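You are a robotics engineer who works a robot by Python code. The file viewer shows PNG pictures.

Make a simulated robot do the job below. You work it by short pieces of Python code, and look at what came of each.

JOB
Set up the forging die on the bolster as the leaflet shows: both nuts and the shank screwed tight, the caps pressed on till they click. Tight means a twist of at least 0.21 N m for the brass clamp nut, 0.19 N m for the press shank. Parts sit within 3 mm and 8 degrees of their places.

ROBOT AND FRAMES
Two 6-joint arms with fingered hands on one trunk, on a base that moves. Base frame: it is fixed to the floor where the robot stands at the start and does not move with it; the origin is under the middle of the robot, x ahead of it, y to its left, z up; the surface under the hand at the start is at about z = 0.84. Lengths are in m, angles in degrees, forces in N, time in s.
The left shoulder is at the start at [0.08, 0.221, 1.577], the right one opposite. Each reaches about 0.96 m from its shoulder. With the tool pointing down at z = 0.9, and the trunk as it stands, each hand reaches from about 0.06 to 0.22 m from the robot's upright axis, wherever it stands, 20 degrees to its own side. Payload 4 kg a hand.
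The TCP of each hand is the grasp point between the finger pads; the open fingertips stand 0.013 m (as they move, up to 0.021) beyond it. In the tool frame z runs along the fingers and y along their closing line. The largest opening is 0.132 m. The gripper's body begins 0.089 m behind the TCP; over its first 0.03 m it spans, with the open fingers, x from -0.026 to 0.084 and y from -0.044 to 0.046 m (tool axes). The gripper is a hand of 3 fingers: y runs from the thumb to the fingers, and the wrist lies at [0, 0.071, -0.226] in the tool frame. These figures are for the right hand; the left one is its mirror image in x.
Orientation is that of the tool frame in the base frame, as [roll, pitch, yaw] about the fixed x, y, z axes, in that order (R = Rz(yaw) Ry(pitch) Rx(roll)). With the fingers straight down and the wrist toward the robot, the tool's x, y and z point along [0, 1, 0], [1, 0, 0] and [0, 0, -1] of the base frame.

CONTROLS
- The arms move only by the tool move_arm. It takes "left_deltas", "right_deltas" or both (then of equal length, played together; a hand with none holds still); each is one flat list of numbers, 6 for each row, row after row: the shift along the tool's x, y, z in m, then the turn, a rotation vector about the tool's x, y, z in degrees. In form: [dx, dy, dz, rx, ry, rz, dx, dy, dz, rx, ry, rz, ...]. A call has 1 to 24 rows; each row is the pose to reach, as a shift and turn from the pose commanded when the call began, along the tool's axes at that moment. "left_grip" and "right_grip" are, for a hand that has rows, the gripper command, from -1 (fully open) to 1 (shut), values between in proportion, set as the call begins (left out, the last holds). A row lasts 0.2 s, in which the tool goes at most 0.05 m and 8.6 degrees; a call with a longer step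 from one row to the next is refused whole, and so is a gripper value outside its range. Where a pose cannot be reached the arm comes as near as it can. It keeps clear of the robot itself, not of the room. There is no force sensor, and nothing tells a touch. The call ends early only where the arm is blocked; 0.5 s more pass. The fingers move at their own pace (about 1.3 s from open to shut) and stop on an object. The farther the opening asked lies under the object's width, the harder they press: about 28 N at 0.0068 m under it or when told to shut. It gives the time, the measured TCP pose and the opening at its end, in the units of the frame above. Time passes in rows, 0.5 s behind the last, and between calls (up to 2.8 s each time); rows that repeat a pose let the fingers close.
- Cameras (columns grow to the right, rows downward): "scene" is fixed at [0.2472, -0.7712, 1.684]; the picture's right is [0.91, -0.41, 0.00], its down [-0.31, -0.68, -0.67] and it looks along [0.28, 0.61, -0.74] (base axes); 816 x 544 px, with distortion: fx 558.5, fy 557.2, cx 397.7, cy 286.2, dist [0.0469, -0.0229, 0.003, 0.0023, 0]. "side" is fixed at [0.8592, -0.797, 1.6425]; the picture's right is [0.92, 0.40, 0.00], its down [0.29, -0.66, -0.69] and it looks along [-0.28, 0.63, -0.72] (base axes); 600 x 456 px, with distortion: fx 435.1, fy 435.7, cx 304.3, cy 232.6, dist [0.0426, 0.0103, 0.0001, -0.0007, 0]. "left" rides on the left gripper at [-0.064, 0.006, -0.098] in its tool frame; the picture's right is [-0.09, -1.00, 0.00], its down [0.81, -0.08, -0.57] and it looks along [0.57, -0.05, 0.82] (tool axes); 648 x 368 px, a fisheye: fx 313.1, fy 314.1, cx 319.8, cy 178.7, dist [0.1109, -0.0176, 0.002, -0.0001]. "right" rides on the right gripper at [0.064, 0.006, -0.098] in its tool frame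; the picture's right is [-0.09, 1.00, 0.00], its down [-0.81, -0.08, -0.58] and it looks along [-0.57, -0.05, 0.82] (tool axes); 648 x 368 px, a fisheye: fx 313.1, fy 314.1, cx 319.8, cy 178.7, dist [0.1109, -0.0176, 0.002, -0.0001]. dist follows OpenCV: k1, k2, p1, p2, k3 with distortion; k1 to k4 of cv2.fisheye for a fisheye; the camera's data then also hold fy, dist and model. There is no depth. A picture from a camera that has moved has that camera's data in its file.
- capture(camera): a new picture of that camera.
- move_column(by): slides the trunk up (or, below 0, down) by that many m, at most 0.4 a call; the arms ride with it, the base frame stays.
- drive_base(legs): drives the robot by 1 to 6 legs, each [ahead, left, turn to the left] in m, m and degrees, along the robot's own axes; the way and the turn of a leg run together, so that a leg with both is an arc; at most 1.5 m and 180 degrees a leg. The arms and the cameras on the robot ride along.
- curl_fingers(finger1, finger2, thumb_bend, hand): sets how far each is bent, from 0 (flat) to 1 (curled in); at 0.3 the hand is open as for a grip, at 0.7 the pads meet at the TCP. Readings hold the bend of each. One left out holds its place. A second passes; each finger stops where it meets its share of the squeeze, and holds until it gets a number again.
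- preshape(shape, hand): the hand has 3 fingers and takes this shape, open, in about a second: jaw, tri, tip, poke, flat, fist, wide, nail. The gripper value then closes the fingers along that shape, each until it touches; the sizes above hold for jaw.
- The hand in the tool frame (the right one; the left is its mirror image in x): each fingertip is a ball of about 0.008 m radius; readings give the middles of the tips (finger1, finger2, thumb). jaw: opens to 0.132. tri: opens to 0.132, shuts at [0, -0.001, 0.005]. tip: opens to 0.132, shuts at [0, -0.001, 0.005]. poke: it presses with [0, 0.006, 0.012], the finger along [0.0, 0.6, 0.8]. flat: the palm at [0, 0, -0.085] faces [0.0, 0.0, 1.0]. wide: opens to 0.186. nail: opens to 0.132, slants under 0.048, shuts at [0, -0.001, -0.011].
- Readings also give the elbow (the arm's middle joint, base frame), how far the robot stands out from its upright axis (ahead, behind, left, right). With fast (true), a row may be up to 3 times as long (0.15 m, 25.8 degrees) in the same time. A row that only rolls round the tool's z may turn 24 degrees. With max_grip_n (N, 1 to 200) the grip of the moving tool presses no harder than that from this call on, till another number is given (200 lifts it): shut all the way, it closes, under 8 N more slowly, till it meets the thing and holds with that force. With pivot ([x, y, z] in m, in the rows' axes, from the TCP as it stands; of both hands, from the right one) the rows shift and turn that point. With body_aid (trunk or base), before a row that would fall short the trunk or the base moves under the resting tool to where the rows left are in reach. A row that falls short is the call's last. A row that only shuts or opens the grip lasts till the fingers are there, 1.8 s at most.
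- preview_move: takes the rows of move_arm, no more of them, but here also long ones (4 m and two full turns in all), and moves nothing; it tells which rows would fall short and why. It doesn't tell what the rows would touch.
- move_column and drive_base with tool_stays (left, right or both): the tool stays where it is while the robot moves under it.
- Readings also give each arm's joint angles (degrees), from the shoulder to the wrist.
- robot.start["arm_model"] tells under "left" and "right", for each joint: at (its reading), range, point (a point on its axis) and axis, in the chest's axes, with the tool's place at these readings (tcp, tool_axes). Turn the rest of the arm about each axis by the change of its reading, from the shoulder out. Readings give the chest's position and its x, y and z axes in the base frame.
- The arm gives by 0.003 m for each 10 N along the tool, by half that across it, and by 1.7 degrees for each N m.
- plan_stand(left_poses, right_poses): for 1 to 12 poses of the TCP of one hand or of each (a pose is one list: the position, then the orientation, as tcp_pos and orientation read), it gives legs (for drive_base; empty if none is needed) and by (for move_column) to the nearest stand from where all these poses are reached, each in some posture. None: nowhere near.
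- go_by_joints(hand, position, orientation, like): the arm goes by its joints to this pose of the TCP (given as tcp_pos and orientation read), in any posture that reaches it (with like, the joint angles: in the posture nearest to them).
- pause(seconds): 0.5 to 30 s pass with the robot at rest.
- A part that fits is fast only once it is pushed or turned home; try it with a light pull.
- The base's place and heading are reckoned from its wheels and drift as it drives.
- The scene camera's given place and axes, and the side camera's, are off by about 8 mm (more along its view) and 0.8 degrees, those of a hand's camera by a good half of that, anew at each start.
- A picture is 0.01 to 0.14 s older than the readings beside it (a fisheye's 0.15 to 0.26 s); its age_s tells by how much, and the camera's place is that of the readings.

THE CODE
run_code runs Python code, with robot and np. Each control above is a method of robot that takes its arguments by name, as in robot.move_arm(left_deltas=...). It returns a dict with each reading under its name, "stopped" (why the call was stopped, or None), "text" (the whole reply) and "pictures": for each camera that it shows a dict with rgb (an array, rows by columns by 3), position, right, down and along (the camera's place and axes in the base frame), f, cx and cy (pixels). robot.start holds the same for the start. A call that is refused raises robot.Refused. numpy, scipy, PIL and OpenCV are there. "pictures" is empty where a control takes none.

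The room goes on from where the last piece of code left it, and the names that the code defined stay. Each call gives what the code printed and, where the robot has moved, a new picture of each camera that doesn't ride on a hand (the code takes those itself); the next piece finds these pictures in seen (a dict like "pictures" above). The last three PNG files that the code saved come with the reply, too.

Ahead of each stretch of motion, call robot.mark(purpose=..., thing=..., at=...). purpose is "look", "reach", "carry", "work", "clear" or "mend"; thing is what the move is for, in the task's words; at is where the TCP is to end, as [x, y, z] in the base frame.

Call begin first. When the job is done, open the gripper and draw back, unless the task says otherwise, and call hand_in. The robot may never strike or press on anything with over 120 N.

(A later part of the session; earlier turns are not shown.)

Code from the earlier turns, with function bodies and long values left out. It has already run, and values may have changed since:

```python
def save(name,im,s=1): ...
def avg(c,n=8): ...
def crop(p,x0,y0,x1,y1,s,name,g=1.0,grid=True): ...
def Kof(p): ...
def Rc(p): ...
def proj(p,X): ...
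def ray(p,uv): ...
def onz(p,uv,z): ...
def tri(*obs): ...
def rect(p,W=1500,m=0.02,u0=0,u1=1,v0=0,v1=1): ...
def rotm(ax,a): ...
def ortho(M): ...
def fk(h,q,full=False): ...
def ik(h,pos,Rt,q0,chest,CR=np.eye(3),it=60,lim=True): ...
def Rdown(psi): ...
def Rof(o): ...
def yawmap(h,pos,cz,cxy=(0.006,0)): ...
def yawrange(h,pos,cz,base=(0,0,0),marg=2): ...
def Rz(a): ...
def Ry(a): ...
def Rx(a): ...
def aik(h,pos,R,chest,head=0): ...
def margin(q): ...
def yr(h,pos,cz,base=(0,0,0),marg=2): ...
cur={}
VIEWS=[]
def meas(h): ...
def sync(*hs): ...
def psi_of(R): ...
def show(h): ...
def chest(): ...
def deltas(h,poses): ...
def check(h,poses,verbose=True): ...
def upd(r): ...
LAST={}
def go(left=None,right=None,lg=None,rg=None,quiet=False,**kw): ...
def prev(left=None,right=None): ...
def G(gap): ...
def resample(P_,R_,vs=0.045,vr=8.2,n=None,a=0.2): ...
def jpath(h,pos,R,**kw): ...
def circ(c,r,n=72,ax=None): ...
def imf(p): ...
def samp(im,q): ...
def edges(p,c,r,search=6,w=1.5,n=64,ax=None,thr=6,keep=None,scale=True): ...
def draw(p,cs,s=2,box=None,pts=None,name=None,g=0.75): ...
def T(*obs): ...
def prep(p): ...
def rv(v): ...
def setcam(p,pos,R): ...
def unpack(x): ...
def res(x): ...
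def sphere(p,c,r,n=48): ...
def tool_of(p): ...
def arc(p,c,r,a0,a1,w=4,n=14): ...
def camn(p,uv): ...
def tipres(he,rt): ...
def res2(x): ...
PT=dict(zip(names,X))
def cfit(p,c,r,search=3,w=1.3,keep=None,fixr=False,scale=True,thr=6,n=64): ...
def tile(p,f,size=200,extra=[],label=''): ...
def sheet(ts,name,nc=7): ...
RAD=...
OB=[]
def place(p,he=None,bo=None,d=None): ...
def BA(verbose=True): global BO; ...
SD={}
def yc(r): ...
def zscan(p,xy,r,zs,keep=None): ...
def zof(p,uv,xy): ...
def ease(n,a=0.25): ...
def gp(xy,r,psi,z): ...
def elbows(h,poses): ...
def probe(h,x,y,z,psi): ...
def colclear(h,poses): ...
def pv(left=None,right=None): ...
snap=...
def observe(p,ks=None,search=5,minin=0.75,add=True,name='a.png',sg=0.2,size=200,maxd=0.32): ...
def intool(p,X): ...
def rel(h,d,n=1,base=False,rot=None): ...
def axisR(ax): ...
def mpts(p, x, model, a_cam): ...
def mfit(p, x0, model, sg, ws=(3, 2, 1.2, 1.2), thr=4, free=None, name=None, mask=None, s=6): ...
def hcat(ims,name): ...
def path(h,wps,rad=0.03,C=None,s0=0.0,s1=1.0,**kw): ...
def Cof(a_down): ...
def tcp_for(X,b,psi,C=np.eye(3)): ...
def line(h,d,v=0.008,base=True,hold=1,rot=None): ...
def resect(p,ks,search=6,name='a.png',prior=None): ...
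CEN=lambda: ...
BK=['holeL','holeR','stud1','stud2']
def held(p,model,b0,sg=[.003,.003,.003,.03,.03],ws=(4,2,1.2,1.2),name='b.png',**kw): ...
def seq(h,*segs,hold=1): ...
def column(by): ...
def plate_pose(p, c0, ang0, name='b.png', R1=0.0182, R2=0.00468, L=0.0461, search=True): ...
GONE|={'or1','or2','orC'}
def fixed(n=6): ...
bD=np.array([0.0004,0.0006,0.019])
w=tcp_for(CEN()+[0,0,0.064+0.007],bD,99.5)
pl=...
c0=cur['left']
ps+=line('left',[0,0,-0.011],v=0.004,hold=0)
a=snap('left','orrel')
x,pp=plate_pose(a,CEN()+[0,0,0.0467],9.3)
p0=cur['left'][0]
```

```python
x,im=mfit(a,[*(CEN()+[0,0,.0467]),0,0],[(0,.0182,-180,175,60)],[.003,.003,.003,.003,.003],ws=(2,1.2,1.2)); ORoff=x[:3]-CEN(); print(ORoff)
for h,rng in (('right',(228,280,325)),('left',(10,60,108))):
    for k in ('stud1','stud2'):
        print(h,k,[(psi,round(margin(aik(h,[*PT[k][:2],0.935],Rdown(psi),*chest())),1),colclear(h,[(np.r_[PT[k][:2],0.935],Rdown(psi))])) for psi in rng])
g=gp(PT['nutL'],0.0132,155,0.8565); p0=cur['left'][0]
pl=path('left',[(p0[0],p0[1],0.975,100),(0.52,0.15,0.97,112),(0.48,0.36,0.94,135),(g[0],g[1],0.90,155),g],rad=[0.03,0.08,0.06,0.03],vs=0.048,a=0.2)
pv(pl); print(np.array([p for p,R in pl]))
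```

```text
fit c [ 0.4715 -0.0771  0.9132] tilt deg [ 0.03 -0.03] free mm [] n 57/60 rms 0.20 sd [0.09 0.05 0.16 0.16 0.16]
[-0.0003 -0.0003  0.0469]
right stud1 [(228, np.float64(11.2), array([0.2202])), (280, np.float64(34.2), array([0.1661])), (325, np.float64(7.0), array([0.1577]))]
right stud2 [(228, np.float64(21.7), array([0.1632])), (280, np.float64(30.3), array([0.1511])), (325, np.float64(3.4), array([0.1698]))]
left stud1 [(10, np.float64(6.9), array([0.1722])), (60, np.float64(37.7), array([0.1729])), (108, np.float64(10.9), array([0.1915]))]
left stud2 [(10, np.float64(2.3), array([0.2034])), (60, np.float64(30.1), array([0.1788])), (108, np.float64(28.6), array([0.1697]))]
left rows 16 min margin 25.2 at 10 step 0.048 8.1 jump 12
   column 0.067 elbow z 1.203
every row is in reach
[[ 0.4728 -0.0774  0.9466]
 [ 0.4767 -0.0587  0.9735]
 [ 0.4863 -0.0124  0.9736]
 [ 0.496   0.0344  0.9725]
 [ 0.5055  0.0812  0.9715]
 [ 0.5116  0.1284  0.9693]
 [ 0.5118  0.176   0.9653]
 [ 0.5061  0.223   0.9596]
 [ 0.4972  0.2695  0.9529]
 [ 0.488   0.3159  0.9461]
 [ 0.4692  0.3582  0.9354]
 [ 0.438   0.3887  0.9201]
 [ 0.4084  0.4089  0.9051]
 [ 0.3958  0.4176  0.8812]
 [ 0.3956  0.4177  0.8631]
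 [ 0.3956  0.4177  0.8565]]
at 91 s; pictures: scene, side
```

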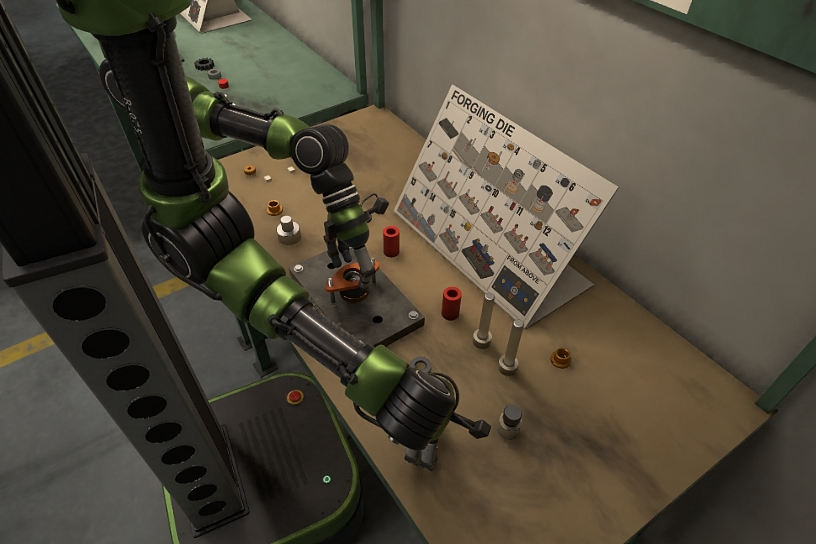

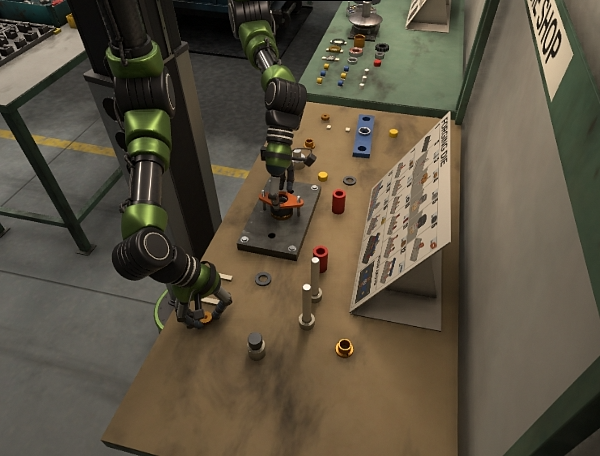

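```python
bN=np.array([0,0.0006,0.0135]); p0=cur['right'][0]
w=tcp_for(PT['stud1']+[0,0,0.005],bN,320)
pr=path('right',[(p0[0]+0.01,p0[1]+0.005,0.915,228),(0.505,-0.29,0.955,262),(0.45,-0.14,0.975,300),(w[0],w[1],0.972,320),w],rad=[0.03,0.07,0.06,0.02],vs=0.042,a=0.22)
pl=pl[:-2]+[pl[-3]]
if pv(pl,pr):
    robot.mark(purpose="carry",thing="brass clamp nut (right hand); the left hand goes to the second nut",at=[float(w[0]),float(w[1]),0.93])
    go(pl,pr+[pr[-1]]*2)
    b=snap('right','nuthover'); a=snap('left','nutLpre')
    PT['orP']=CEN()+ORoff; RAD['orP']=0.0182
    draw(b,[(PT[k],RAD[k]) for k in BK+['orP']],2,name='r.png'); draw(a,[(PT['nutL'],.004),(PT['nutL'],.0138)],2,name='l.png')
```

```text
left rows 15 min margin 25.2 at 10 step 0.048 8.1 jump 12
   column 0.067 elbow z 1.203
right rows 16 min margin 5.5 at 12 step 0.035 8.2 jump 8
   column 0.094 elbow z 1.203
every row is in reach
left tcp [0.394  0.4185 0.8815] ori [-179.7, -0.1, -114.9] psi 155.1 gap 0.0563 d_cmd [-1.8  0.9  0.3] q [73.4, -19.4, 0.0, 98.4, 39.8, -87.0, 76.6] tips [[-0.0121, 0.0359, 0.0051], [0.0126, 0.0365, 0.0048], [0.0004, -0.0386, 0.0031]] bend [0.53, 0.53, 0.53]
right tcp [ 0.4237 -0.0833  0.9503] ori [179.9, 0.0, 49.9] psi 319.9 gap 0.0221 d_cmd [-2.2  0.6  1.6] q [-23.1, -22.0, 0.0, 111.8, 36.8, -106.7, 68.6] tips [[0.0123, 0.0174, 0.0049], [-0.012, 0.0186, 0.0046], [0.0012, -0.0192, 0.0035]] bend [0.65, 0.64, 0.63]
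at 95 s; pictures: scene, side, r.png, l.png
```

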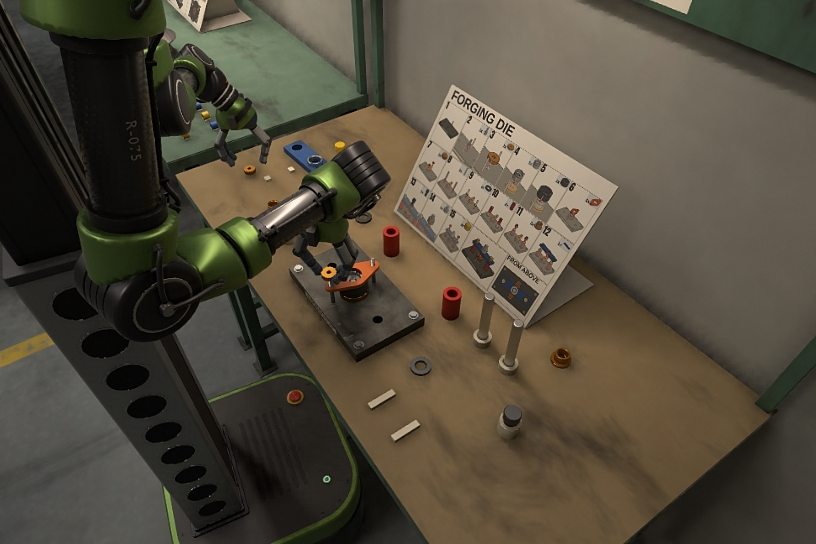

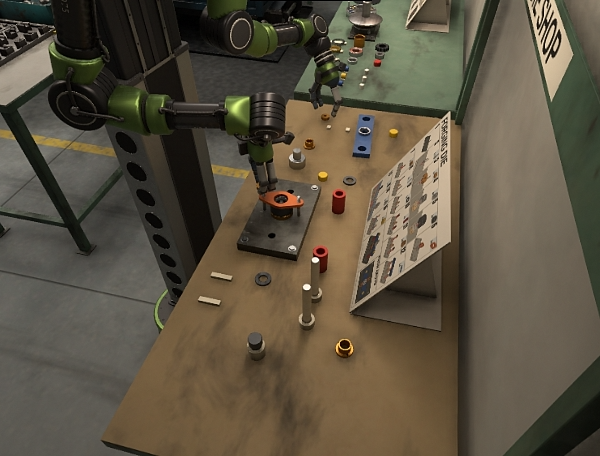

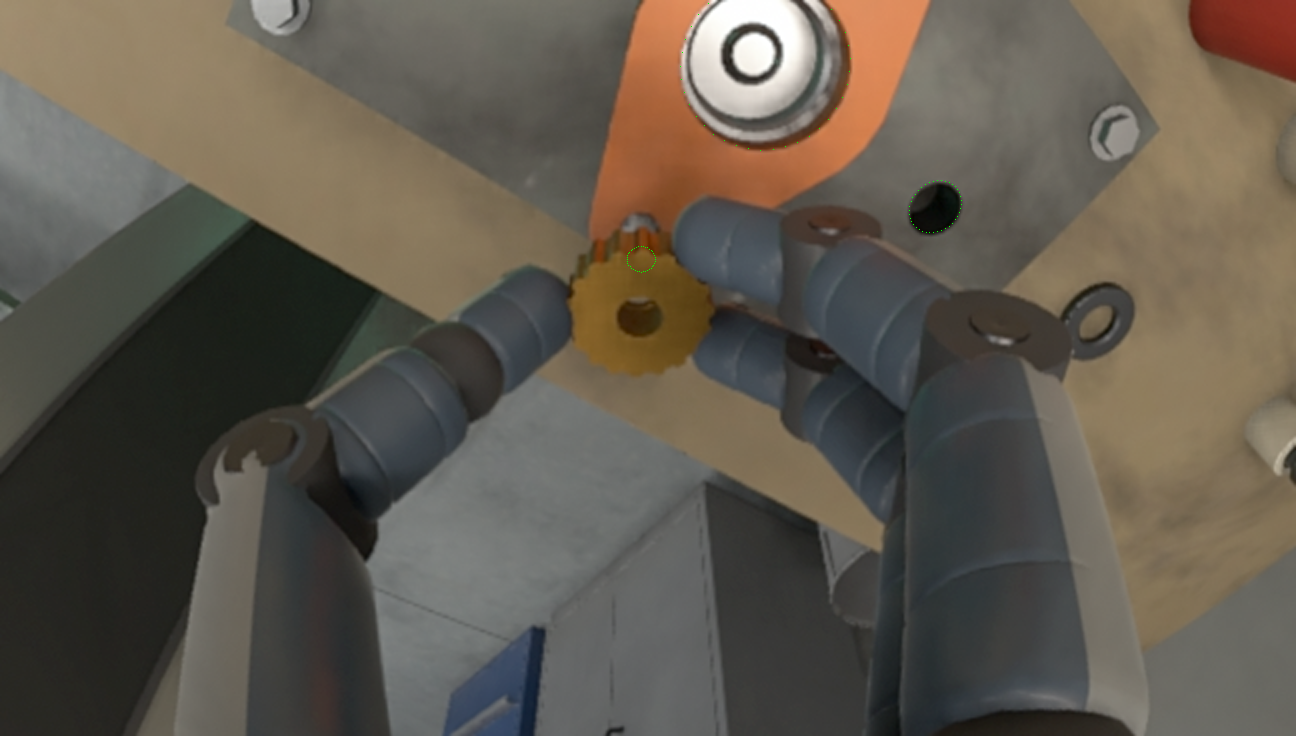

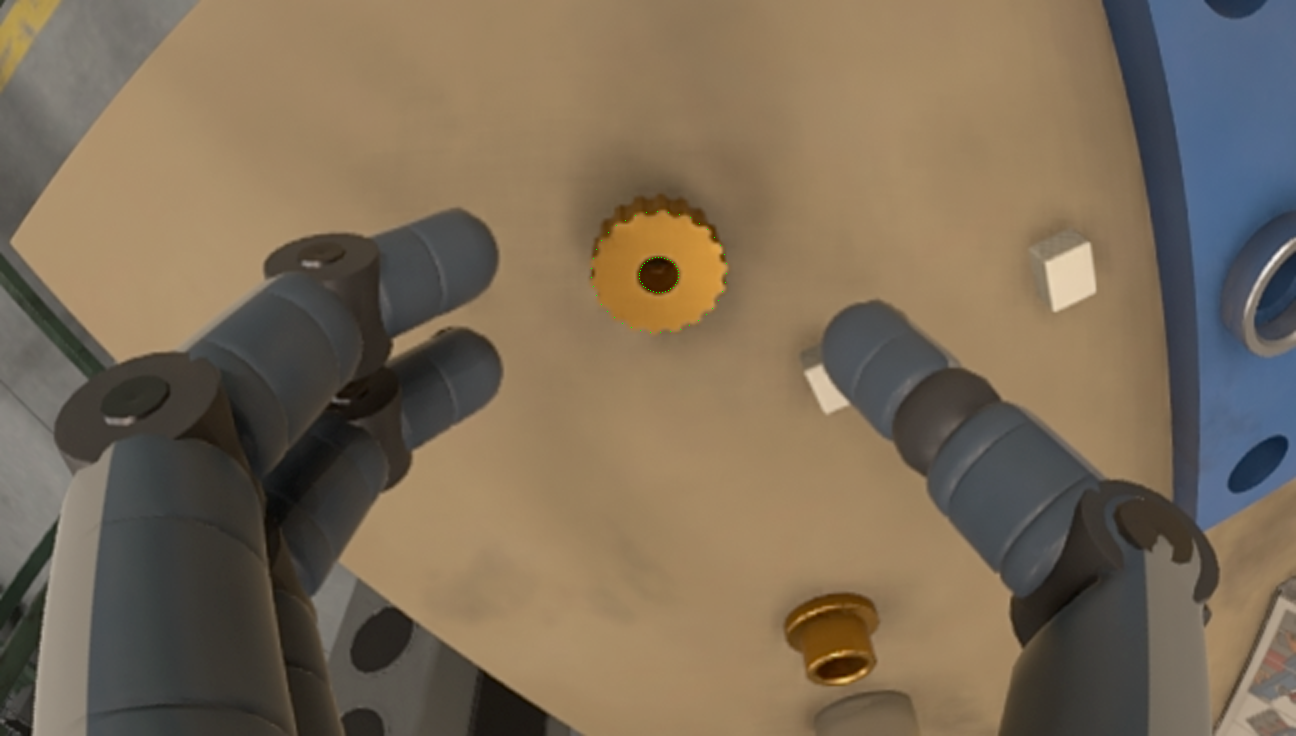

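```python
RAD.update(b1=.0105,b2=.0105,b3=.0105,b4=.0105,ejT=.00477); PT['ejT']=CEN()+[0.0004,-0.0002,0.031]
OB[:]=[o for o in OB if o[1] not in('b1','b2','b3','b4') or o[0] in('S','D')]
ts=[]
for v in (12,13,14,15,19,20,21,24,25,29,30,31,41,42,43,1,3):
    p=VIEWS[v]
    for k in ('b1','b2','b3','b4'):
        q=proj(p,circ(PT[k],RAD[k],16))
        if q[:,0].min()<1 or q[:,0].max()>646 or q[:,1].min()<1 or q[:,1].max()>366: continue
        f=cfit(p,PT[k],RAD[k],search=3)
        if f:
            good=f['inl']>0.8 and abs(f['r']-0.0105)<0.0008
            ts.append(tile(p,f,130,label='%d %s %.1f %.2f'%(v,k,f['r']*2000,f['inl'])))
            if good: OB.append((v,k,f['uv'],0.3))
sheet(ts,'c.png',12)
observe(VIEWS[43],['orP','ejT'],search=2,name=None)
BA(False); print([(k,PT[k],np.round(SD[k]*1000,2)) for k in ('b1','b2','b3','b4','orP','ejT')])
resect(b,['holeR','b2','b3','orP','ejT','washR'],search=4)
NUm=[(0,.00425,-180,175,30),(0,.0136,-80,80,40),(0,.0136,120,240,30)]
c,ax,x=held(b,NUm[:1],[-0.0002,0.0008,-0.0008],sg=[.003,.003,.0008,.005,.005]); print(c-PT['stud1'])
draw(b,[(c,.00425),(c,.0138),(c-[0,0,.009],.0138),([*PT['stud1'][:2],0.9132],.00468)],7,(250,80,390,210),name='b.png')
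```

```text
orP off [-0.  0.] dia 36.39 inl 0.92
  ejT off [0.52 0.16] dia 9.62 inl 1.00
rms 0.46526042008765384 HE [ 7.48  2.54 10.9  -0.06 -0.46  0.44] [-4.1   2.01 -1.29  0.06 -0.36  0.12] sd [0.31 0.2  0.44 0.05 0.06 0.05 0.28 0.21 0.46 0.05 0.05 0.05]
[('b1', array([ 0.4311, -0.1996,  0.8678]), array([0.72, 1.14, 1.42])), ('b2', array([ 0.5496, -0.1796,  0.8674]), array([0.53, 1.45, 1.71])), ('b3', array([0.3939, 0.0257, 0.8708]), array([0.9 , 2.44, 2.45])), ('b4', array([0.5116, 0.0457, 0.8703]), array([0.92, 2.48, 2.43])), ('orP', array([ 0.4715, -0.0771,  0.9132]), array([ 9.75,  3.19, 17.18])), ('ejT', array([ 0.4726, -0.0768,  0.8971]), array([ 8.54,  2.82, 17.87]))]
  holeR off [-0.57 -0.55] dia 18.39 inl 1.00
  ejT off [-0.92  0.08] dia 9.92 inl 1.00
rms 0.4634629972321256 HE [ 7.48  2.55 10.9  -0.06 -0.46  0.44] [-4.11  2.02 -1.28  0.06 -0.36  0.12] sd [0.31 0.2  0.44 0.05 0.06 0.05 0.28 0.21 0.46 0.05 0.05 0.05]
view 44 d [ 0.65 -0.31 -1.21  0.01  0.    0.01] true-cmd [-0.76 -0.32  0.51]
fit c [ 0.4257 -0.0853  0.9501] tilt deg [ 0. -0.] free mm [] n 26/30 rms 0.19 sd [0.28 0.27 0.59 0.28 0.28]
in tool [-0.48  1.17 -0.95] axis [ 0.0004  0.0003 -1.    ]
[-0.0006 -0.0011  0.02  ]
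at 95 s; pictures: c.png, a.png, b.png
```

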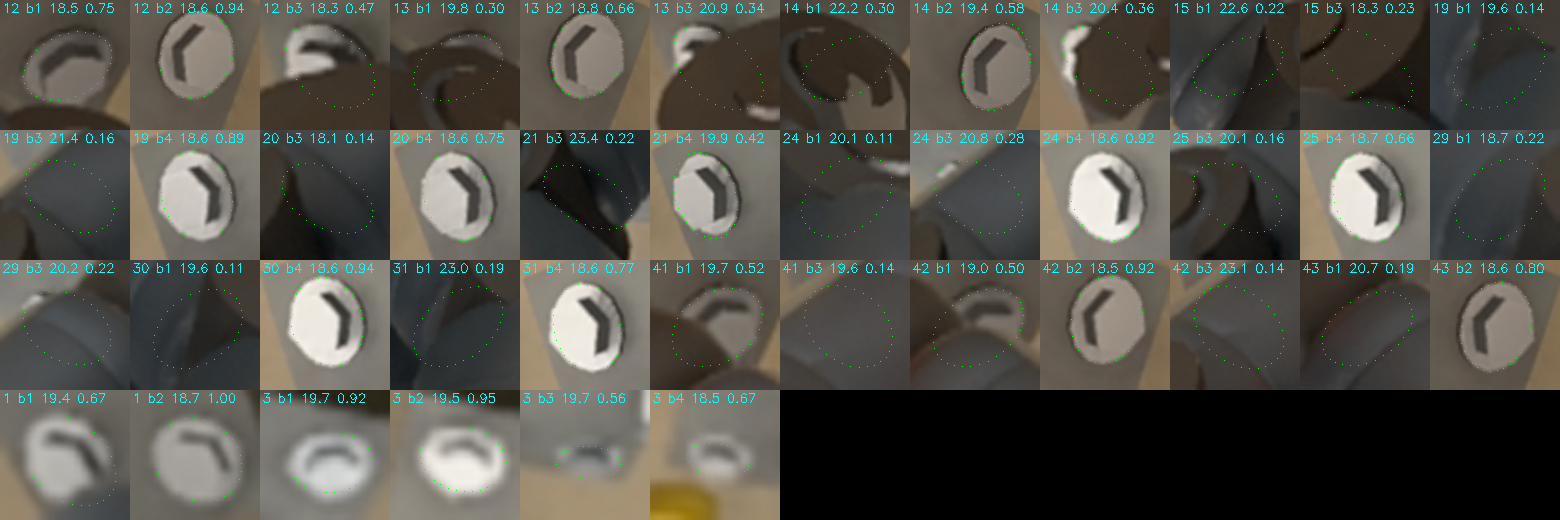

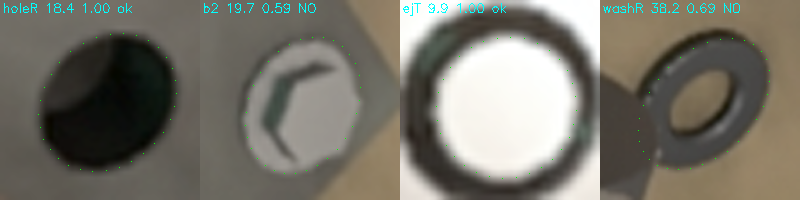

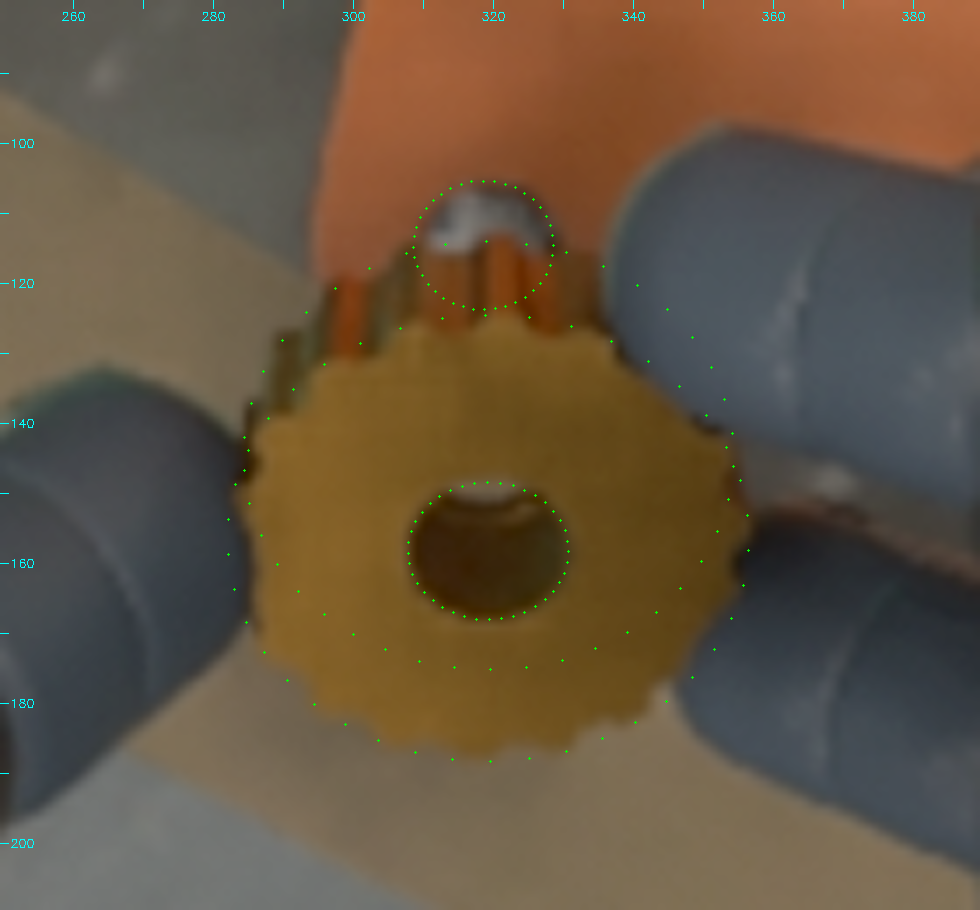

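```python
RAD.update(b1=.0093,b2=.0093,b3=.0093,b4=.0093)
for v,k in ((12,'b2'),(19,'b4'),(24,'b4'),(29,'b4'),(30,'b4'),(42,'b2'),(43,'b2'),(1,'b2'),(44,'b2')):
    f=cfit(VIEWS[v],PT[k],RAD[k],search=3,scale=False)
    if f and f['inl']>0.75: OB.append((v,k,f['uv'],0.3))
ZOFF={'ejT':.031,'orP':.0469}
import inspect
_BA=BA
def BA(verbose=False):
    _BA(verbose)
    for k,dz in ZOFF.items():
        obs=[o for o in OB if o[1]==k and isinstance(o[0],int)]
        if obs and SD.get(k,np.ones(3))[2]>0.002: PT[k]=onz(VIEWS[obs[0][0]],obs[0][2],PT['holeL'][2]+dz)
go(right=seq('right',([0.0001,0.0010,-0.004],0.002),hold=1))
b=snap('right','nuthover2'); resect(b,['holeR','b2','ejT','washR'],search=4)
def nutfit(p,b0,name='b.png'):
    t,R=p['t'],p['Rt']; c=t+R@np.array(b0)
    f=cfit(p,c,0.00425,search=4,scale=False); k=0.00425/f['r']; c2=p['position']+(f['c']-p['position'])*k
    print('nut hole at assumed z',np.round(intool(p,f['c'])*1000,2),'dia %.2f'%(f['r']*2000),'inl',f['inl'])
    if name: draw(p,[(f['c'],f['r']),(f['c'],.0138),(f['c']-[0,0,.009],.0138)]+[([*PT[s][:2],0.9132],.00468) for s in('stud1','stud2')],7,(250,80,390,210),name=name)
    return f['c']
c=nutfit(b,[-0.0002,0.0012,-0.0008]); print(c-PT['stud1'],PT['ejT']-CEN())
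```

```text
right tcp [ 0.4244 -0.0824  0.9461] ori [179.9, -0.1, 49.9] psi 319.9 gap 0.0221 d_cmd [-1.6  0.5  1.4] q [-23.3, -21.8, 0.0, 111.0, 36.7, -106.1, 68.3] tips [[0.0123, 0.0174, 0.0049], [-0.012, 0.0186, 0.0046], [0.0012, -0.0192, 0.0035]] bend [0.65, 0.64, 0.63]
  holeR off [-0.66  0.73] dia 18.25 inl 1.00
  b2 off [-0.21 -0.37] dia 18.68 inl 0.83
  ejT off [-0.69  0.76] dia 9.82 inl 1.00
rms 0.45937850586635176 HE [ 7.5   2.54 10.9  -0.07 -0.47  0.44] [-4.11  2.03 -1.28  0.07 -0.36  0.12] sd [0.31 0.2  0.44 0.05 0.06 0.05 0.28 0.21 0.46 0.05 0.05 0.05]
view 46 d [ 0.63 -0.72 -0.04  0.    0.   -0.  ] true-cmd [-0.02 -0.95  1.66]
nut hole at assumed z [-0.57  1.16 -0.8 ] dia 8.52 inl 0.84375
[ 0.0002 -0.0008  0.017 ] [ 0.0005 -0.0002  0.0302]
at 96 s; pictures: scene, side, a.png, b.png
```

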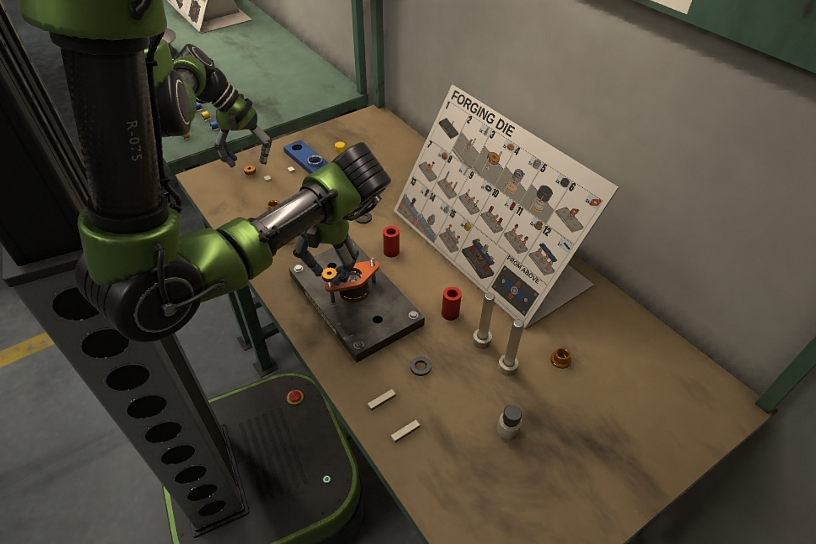

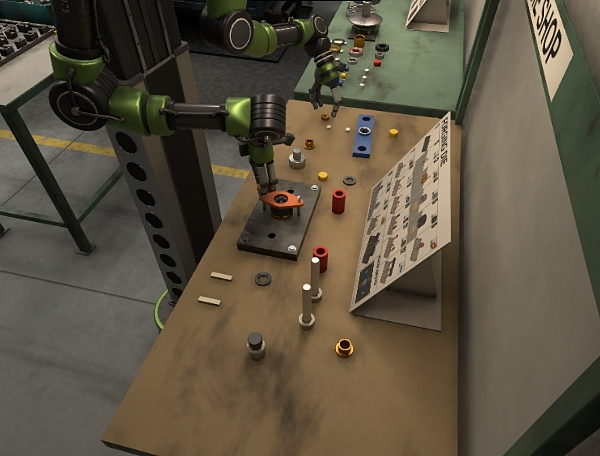

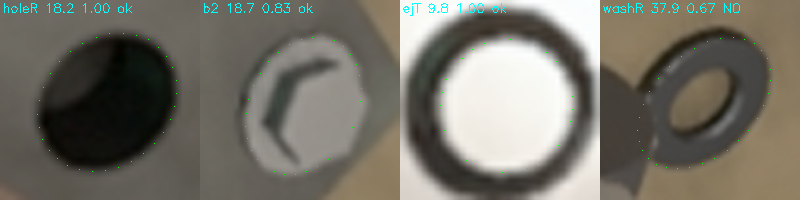

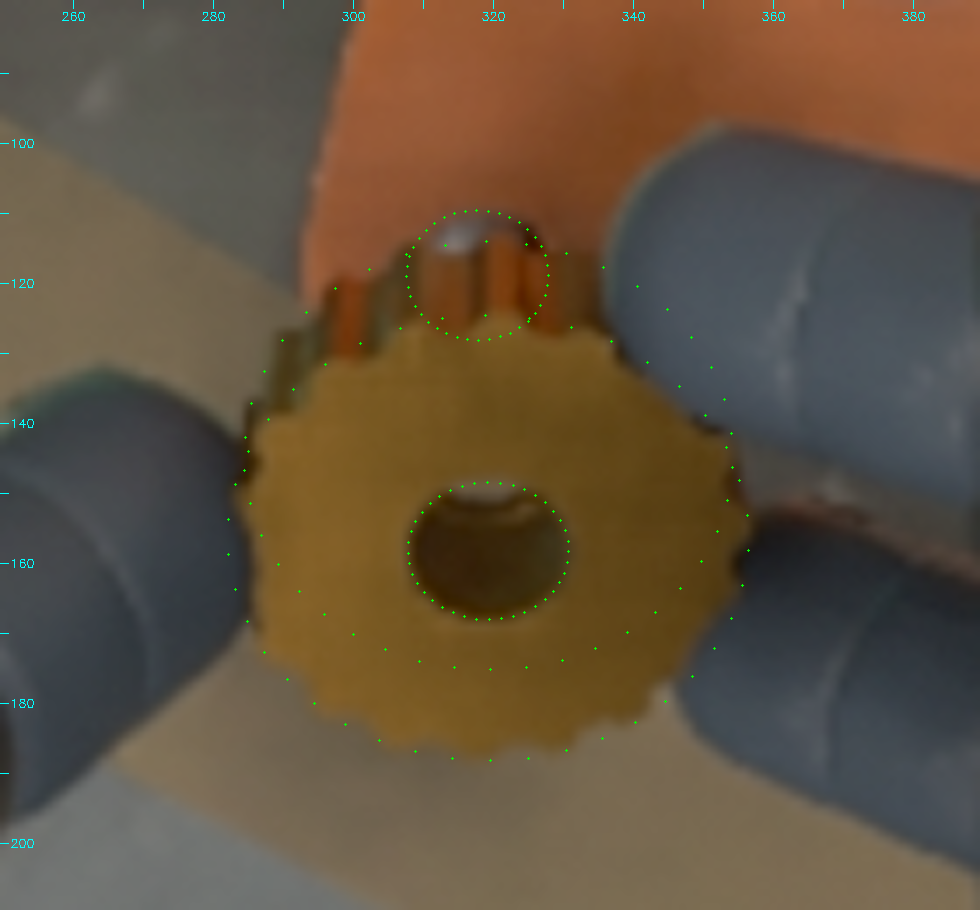

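```python
go(right=seq('right',([-0.0002,0.0006,-0.001],0.002),([0,0,-0.007],0.002),hold=1))
b=snap('right','nuton'); resect(b,['holeR','b2','ejT','washR'],search=4)
c=nutfit(b,[-0.0002,0.0012,-0.0008]); print(c-PT['stud1'])
```

```text
right tcp [ 0.4249 -0.0826  0.938 ] ori [179.9, 0.0, 49.9] psi 319.9 gap 0.0221 d_cmd [-0.9 -0.3  1.3] q [-23.4, -21.6, 0.0, 109.4, 36.5, -105.0, 67.6] tips [[0.0123, 0.0174, 0.0049], [-0.012, 0.0186, 0.0046], [0.0012, -0.0192, 0.0035]] bend [0.65, 0.64, 0.63]
  holeR off [-0.98 -0.11] dia 18.24 inl 1.00
  b2 off [-0.95 -0.07] dia 18.67 inl 0.83
  ejT off [-1.07 -0.12] dia 9.86 inl 1.00
  washR off [-0.77 -0.45] dia 38.12 inl 0.84
rms 0.45732582046525394 HE [ 7.51  2.55 10.9  -0.06 -0.47  0.44] [-4.12  2.04 -1.28  0.07 -0.35  0.12] sd [0.31 0.2  0.44 0.05 0.06 0.05 0.28 0.21 0.46 0.05 0.05 0.05]
view 47 d [ 1.01  0.12 -0.04  0.02  0.   -0.04] true-cmd [ 0.1  -1.02  1.03]
nut hole at assumed z [-0.56  1.19 -0.8 ] dia 8.53 inl 1.0
[ 0.0002 -0.0003  0.0084]
at 98 s; pictures: scene, side, a.png, b.png
```

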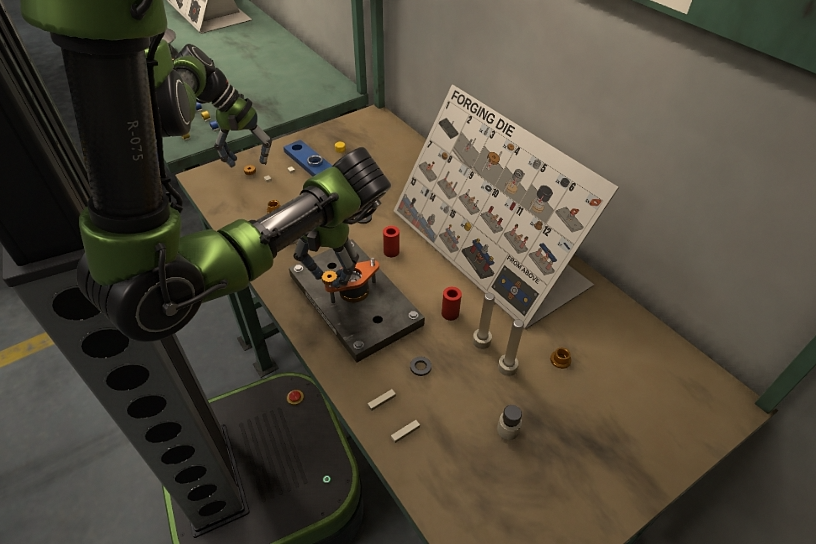

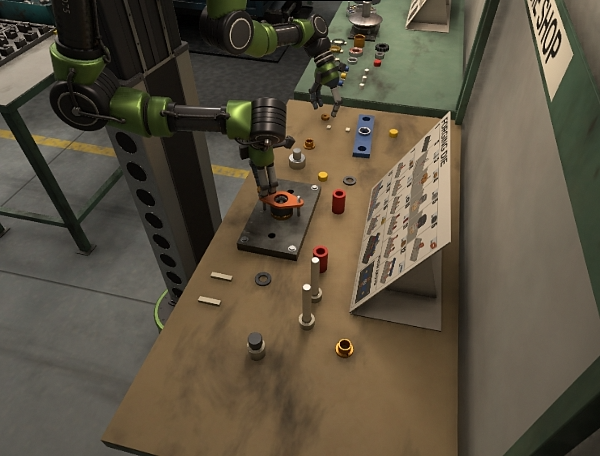

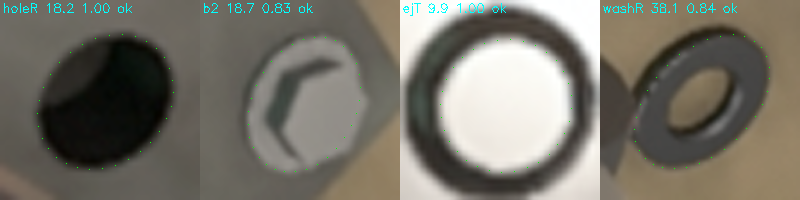

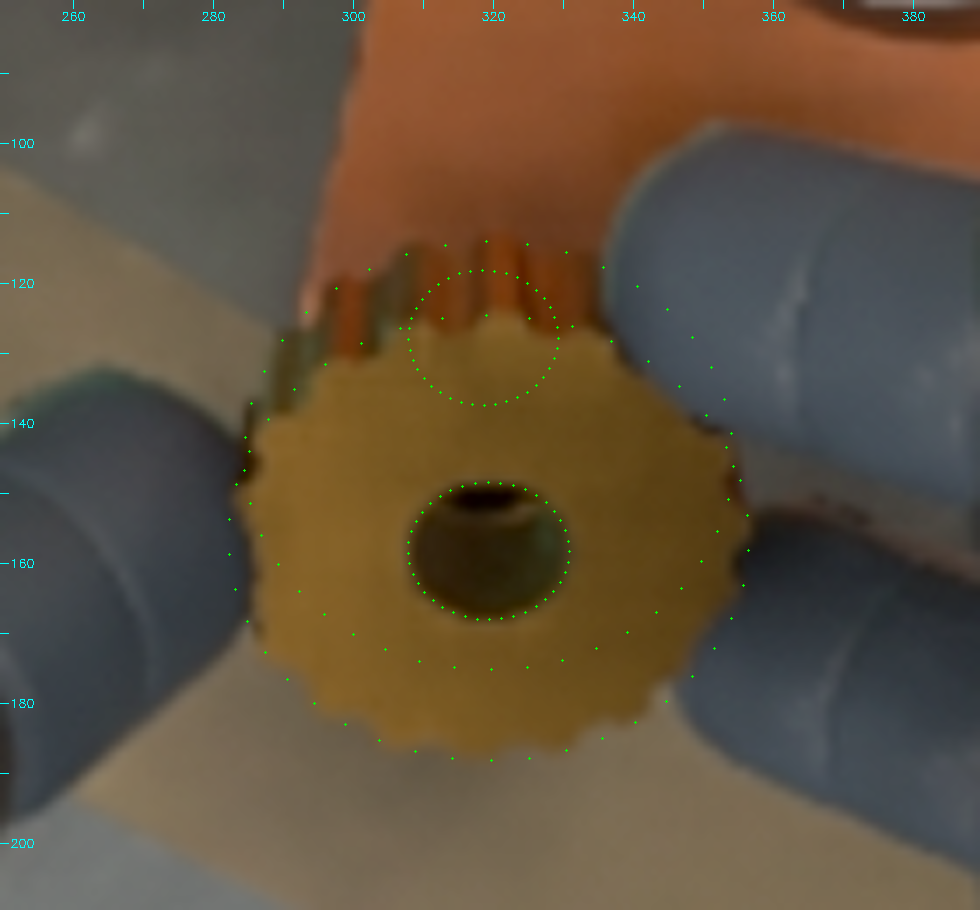

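```python
go(right=seq('right',([0,0.0002,-0.005],0.002),hold=1))
b=snap('right','nuton2'); resect(b,['holeR','b2','ejT','washR'],search=4)
c=nutfit(b,[-0.0002,0.0012,-0.0008]); print(c-PT['stud1'])
```

```text
right tcp [ 0.4249 -0.082   0.9324] ori [179.8, 0.0, 49.9] psi 319.9 gap 0.0222 d_cmd [-0.9  0.1  0.7] q [-23.5, -21.5, 0.0, 108.6, 36.3, -104.3, 67.2] tips [[0.0123, 0.0174, 0.0049], [-0.012, 0.0186, 0.0046], [0.0012, -0.0192, 0.0035]] bend [0.65, 0.64, 0.63]
  holeR off [-0.82  0.01] dia 18.25 inl 1.00
  b2 off [-0.69 -0.02] dia 18.66 inl 0.81
  ejT off [-0.86  0.18] dia 9.82 inl 1.00
  washR off [-0.73 -0.39] dia 38.23 inl 0.89
rms 0.4547446612580474 HE [ 7.52  2.55 10.9  -0.06 -0.48  0.44] [-4.12  2.05 -1.29  0.07 -0.35  0.12] sd [0.31 0.2  0.44 0.05 0.06 0.05 0.28 0.21 0.46 0.05 0.05 0.05]
view 48 d [ 0.83 -0.26 -0.32  0.03 -0.   -0.  ] true-cmd [ 0.04 -0.74  0.62]
nut hole at assumed z [-0.47  1.36 -0.8 ] dia 8.66 inl 0.96875
[0.0003 0.0001 0.003 ]
at 99 s; pictures: scene, side, a.png, b.png
```

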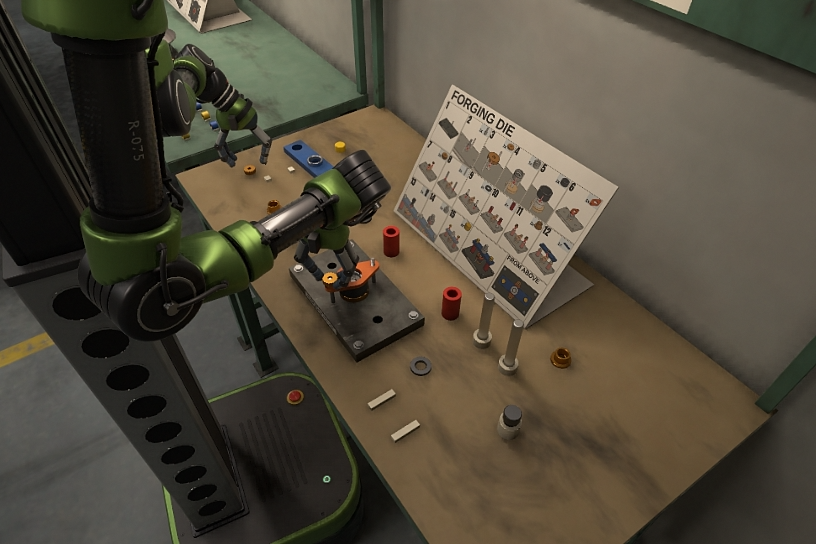

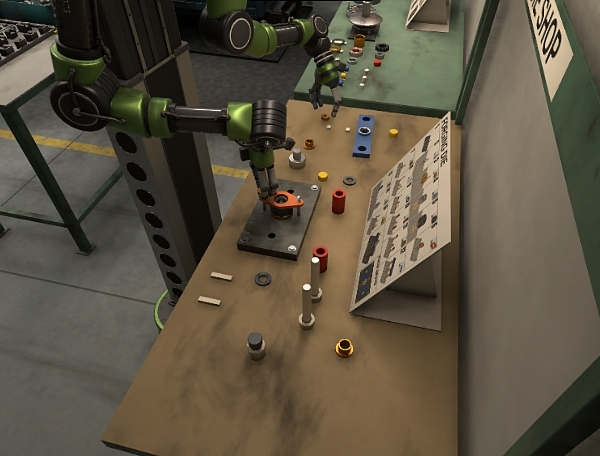

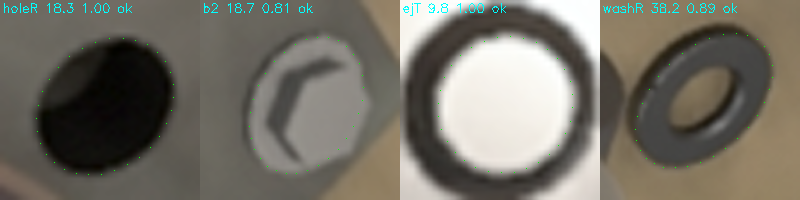

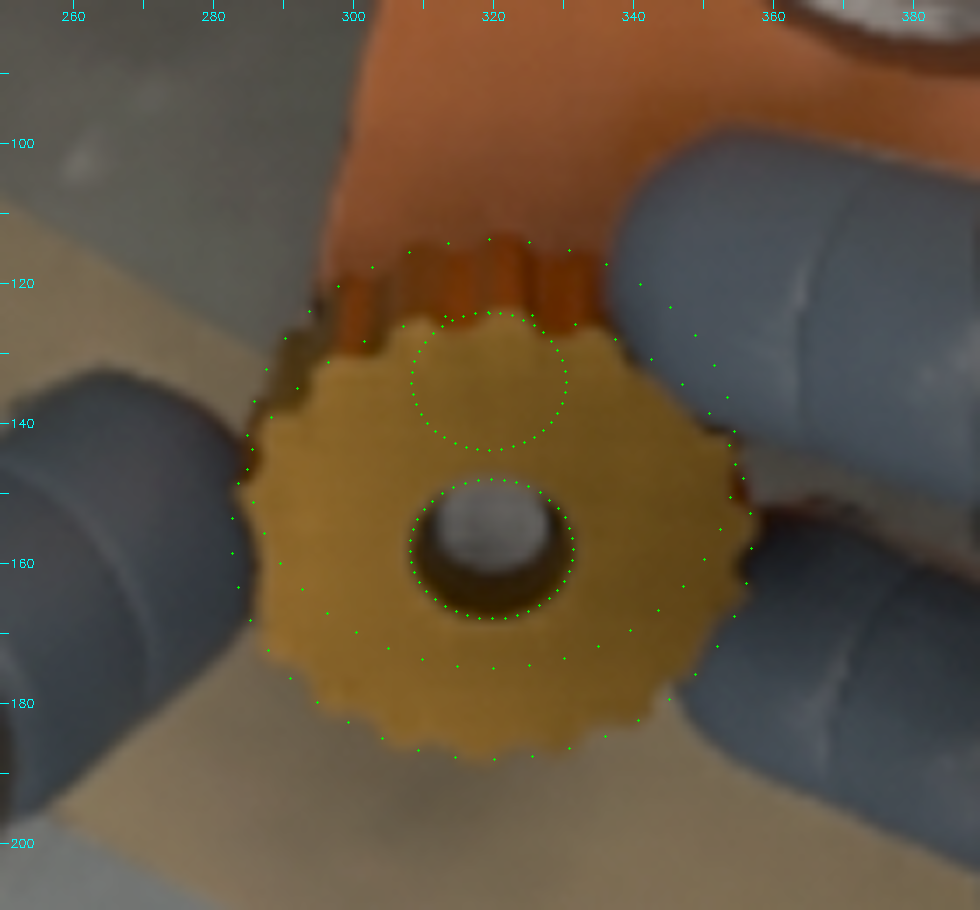

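```python
def studdepth(p,c):
    f=cfit(p,c-[0,0,.001],0.003,search=5,scale=False)
    if f: print('stud top above nut top %.2f mm'%((zof(p,f['uv'],c[:2])-c[2])*1000),'inl',f['inl'],'dia %.2f'%(f['r']*2000))
studdepth(b,c)
go(right=seq('right',([0,0,-0.003],0.002),hold=1))
b=snap('right','nuton3'); resect(b,['holeR','b2','ejT','washR'],search=4)
c=nutfit(b,[-0.0002,0.0012,-0.0008]); print(c-PT['stud1']); studdepth(b,c)
```

```text
stud top above nut top -2.65 mm inl 1.0 dia 5.71
right tcp [ 0.4247 -0.081   0.9319] ori [179.8, -0.1, 49.9] psi 319.9 gap 0.0232 d_cmd [-1.1  1.1  3.2] q [-23.5, -21.4, 0.0, 108.2, 36.3, -104.1, 67.0] tips [[0.0128, 0.0157, 0.0042], [-0.0123, 0.018, 0.0045], [0.0012, -0.0192, 0.0035]] bend [0.65, 0.64, 0.63]
  holeR off [-0.32 -0.53] dia 18.35 inl 1.00
  b2 off [ 0.16 -0.72] dia 18.80 inl 0.83
  ejT off [-0.37  0.16] dia 9.92 inl 1.00
rms 0.4529046522736732 HE [ 7.52  2.55 10.9  -0.06 -0.48  0.44] [-4.13  2.05 -1.28  0.07 -0.35  0.12] sd [0.31 0.2  0.44 0.05 0.06 0.05 0.27 0.21 0.46 0.05 0.05 0.05]
view 49 d [ 0.39 -0.5  -1.25  0.02 -0.    0.03] true-cmd [ 0.25 -0.6   2.11]
nut hole at assumed z [-1.73  1.15 -0.8 ] dia 8.76 inl 0.921875
[-0.0004 -0.0006  0.0014]
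stud top above nut top -2.65 mm inl 1.0 dia 5.87
at 100 s; pictures: scene, side, a.png, b.png
```

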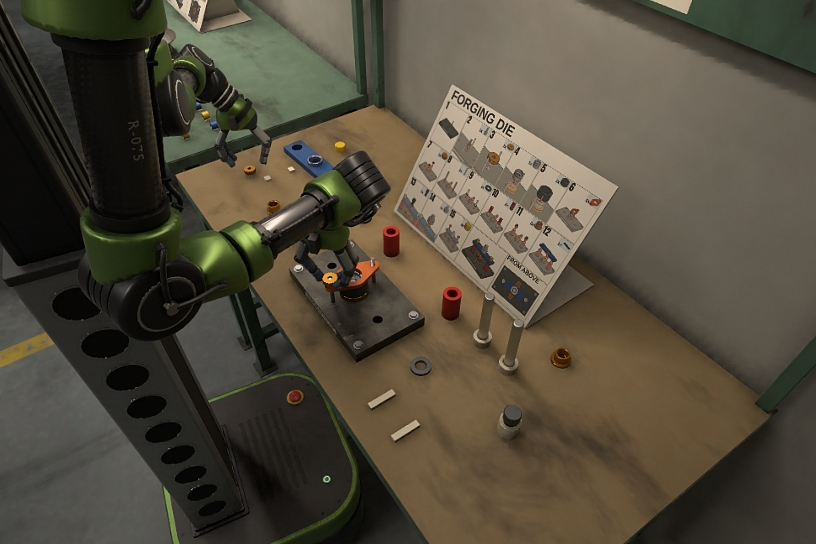

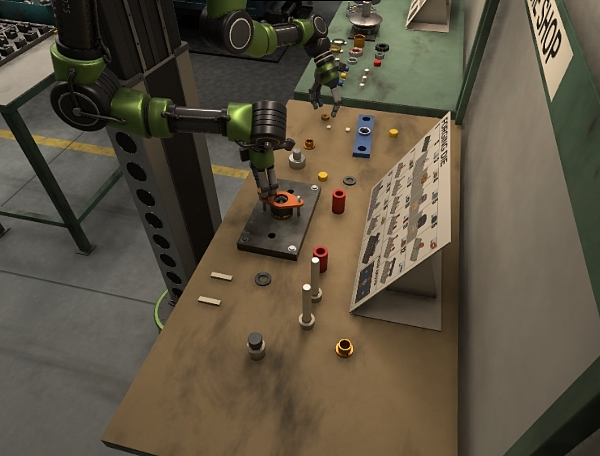

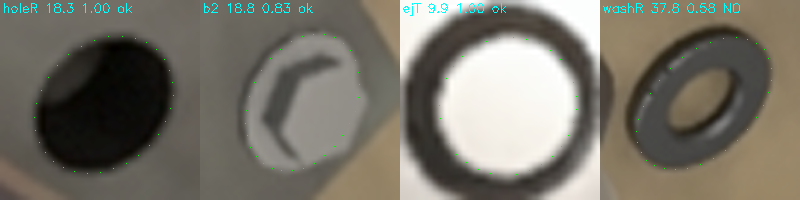

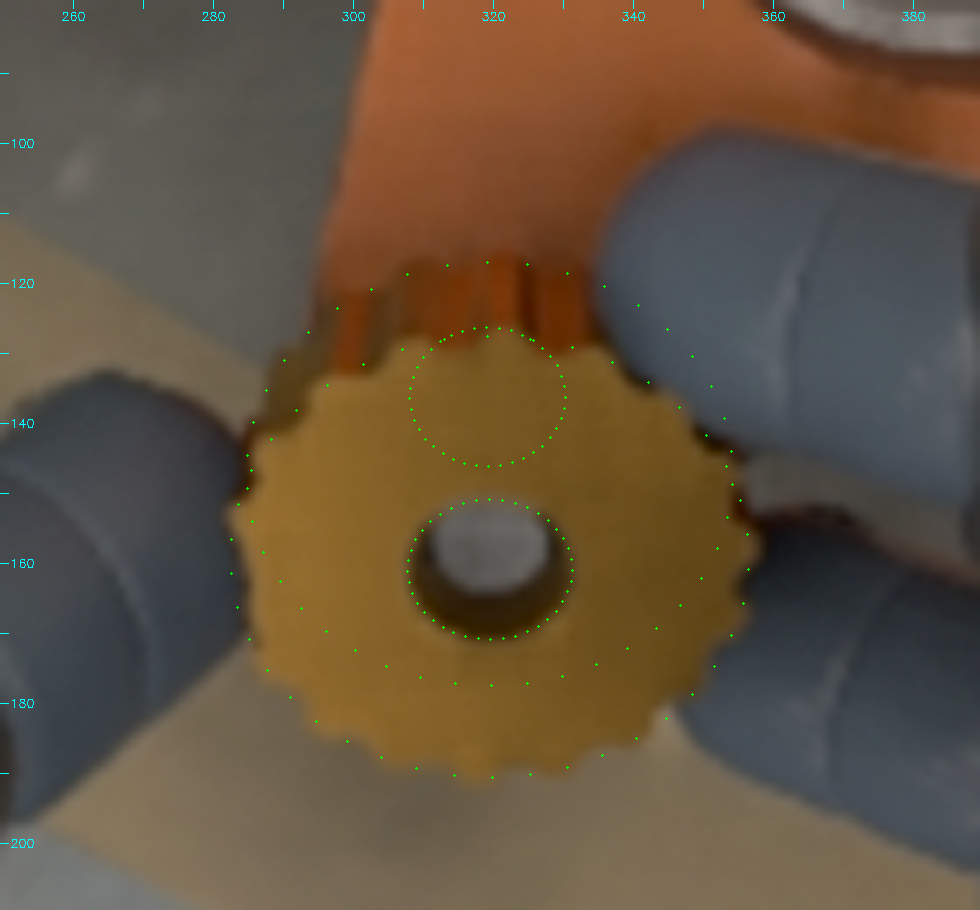

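```python
def turn(h,ang,piv,step=12,hold=0,**kw):
    # ang>0: clockwise seen from above
    n=int(np.ceil(abs(ang)/step)); A=list(ang*(np.arange(1,n+1)/n))+[ang]*hold
    d=[]; 
    for a_ in A: d+=[0,0,0,0,0,float(a_)]
    p,R=cur[h]; piv=np.array(piv,float); R2=R@Rz(ang)
    r=upd(robot.move_arm(**{h+'_deltas':d},pivot=[float(v) for v in piv],**kw)); LAST['r']=r
    cur[h]=(p+R@piv-R2@piv,R2)
    if r['stopped'] or 'short' in r['text']: print(r['text'])
    show(h); return r
def teeth(p,c,r0=0.0130,r1=0.0138):
    # phase of the 18-fold knurl in the base frame, from the near and far arcs
    d=p['position']-c; ac=np.arctan2(d[1],d[0]); out=[]
    t=ac+np.radians(np.r_[np.arange(-60,60,1.),np.arange(140,220,1.)])
    v=np.mean([samp(imf(p),proj(p,c+np.c_[np.cos(t),np.sin(t),0*t]*r)) for r in np.linspace(r0,r1,4)],0); v=v[:,1]
    res={}
    for N in (16,18,20,22):
        z=0
        for s in (slice(0,120),): z+=np.sum((v[s]-v[s].mean())*np.exp(1j*N*t[s]))
        res[N]=z
    N=max(res,key=lambda k:abs(res[k])); return N,np.degrees(np.angle(res[N]))/N%(360/N),abs(res[N])
def nutview(h,stud,tag,ks=None):
    p=snap(h,tag); ks=ks or ['holeL','holeR','b1','b2','b3','b4','ejT','orP','stud1','stud2']; resect(p,[k for k in ks if k!=stud and k not in GONE],search=4)
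    S_=PT[stud]; f=cfit(p,S_+[0,0,0.001],0.00428,search=7,scale=False); c=np.r_[S_[:2],zof(p,f['uv'],S_[:2])]
    g=cfit(p,S_,0.003,search=4,scale=False)
    dz=zof(p,f['uv'],onz(p,g['uv'],S_[2])[:2])-S_[2] if g else np.nan
    print('nut top over stud top: map %.2f, direct %.2f mm'%((c[2]-S_[2])*1000,dz*1000),'inl',f['inl'],g and g['inl'],'in tool',np.round(intool(p,c)*1000,2),'teeth',teeth(p,c),'psi true-cmd %.2f'%((psi_of(p['Rt'])-psi_of(p['cmd'][1])+180)%360-180))
    draw(p,[(f['c'],f['r']),(c,.0138)]+([(g['c'],g['r'])] if g else []),7,(250,80,390,210),name='b.png'); return p,c
print(teeth(b,c+[0,0,0.001]),psi_of(b['Rt'])-psi_of(b['cmd'][1]))
robot.mark(purpose="work",thing="brass clamp nut",at=[float(x) for x in cur['right'][0]])
turn('right',92,[-0.0003,0.0012,0],step=10,hold=1)
b,c=nutview('right','stud1','n1s1')
draw(b,[(PT[k],RAD[k]) for k in ['holeL','holeR','b1','b2','b3','b4','ejT','orP','stud2']],2,name='r.png')
```

```text
(18, np.float64(0.998006638948017), np.float64(605.3579765856796)) -0.03627433634494537
right tcp [ 0.4281 -0.0823  0.9302] ori [179.8, -0.2, -41.8] psi 228.2 gap 0.0237 d_cmd [0.5 0.1 1.5] q [-36.1, -35.0, 0.0, 116.0, 11.4, -42.2, 162.0] tips [[0.012, 0.0174, 0.0052], [-0.0123, 0.018, 0.0045], [-0.0003, -0.0174, 0.0025]] bend [0.65, 0.64, 0.63]
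  holeL off [ 1.   -0.15] dia 18.01 inl 0.86
  b3 off [ 2.24 -1.14] dia 18.35 inl 0.81
  b4 off [ 0.55 -0.97] dia 18.56 inl 0.81
  ejT off [ 0.23 -0.29] dia 9.86 inl 1.00
  orP off [0.92 0.39] dia 36.26 inl 0.77
  stud2 off [ 0.46 -0.31] dia 5.96 inl 1.00
rms 0.45924380868136366 HE [ 7.5   2.57 10.89 -0.05 -0.47  0.44] [-4.09  1.99 -1.32  0.05 -0.36  0.1 ] sd [0.31 0.2  0.44 0.05 0.06 0.05 0.27 0.2  0.46 0.05 0.05 0.05]
view 50 d [-0.42 -0.11  0.21  0.03  0.02  0.24] true-cmd [-0.07 -0.98  2.24]
nut top over stud top: map 2.95, direct 2.57 mm inl 0.890625 0.984375 in tool [-0.39  1.37 -2.25] teeth (18, np.float64(9.382320934823829), np.float64(772.4099393399445)) psi true-cmd 0.44
at 103 s; pictures: scene, side, a.png, b.png, r.png
```

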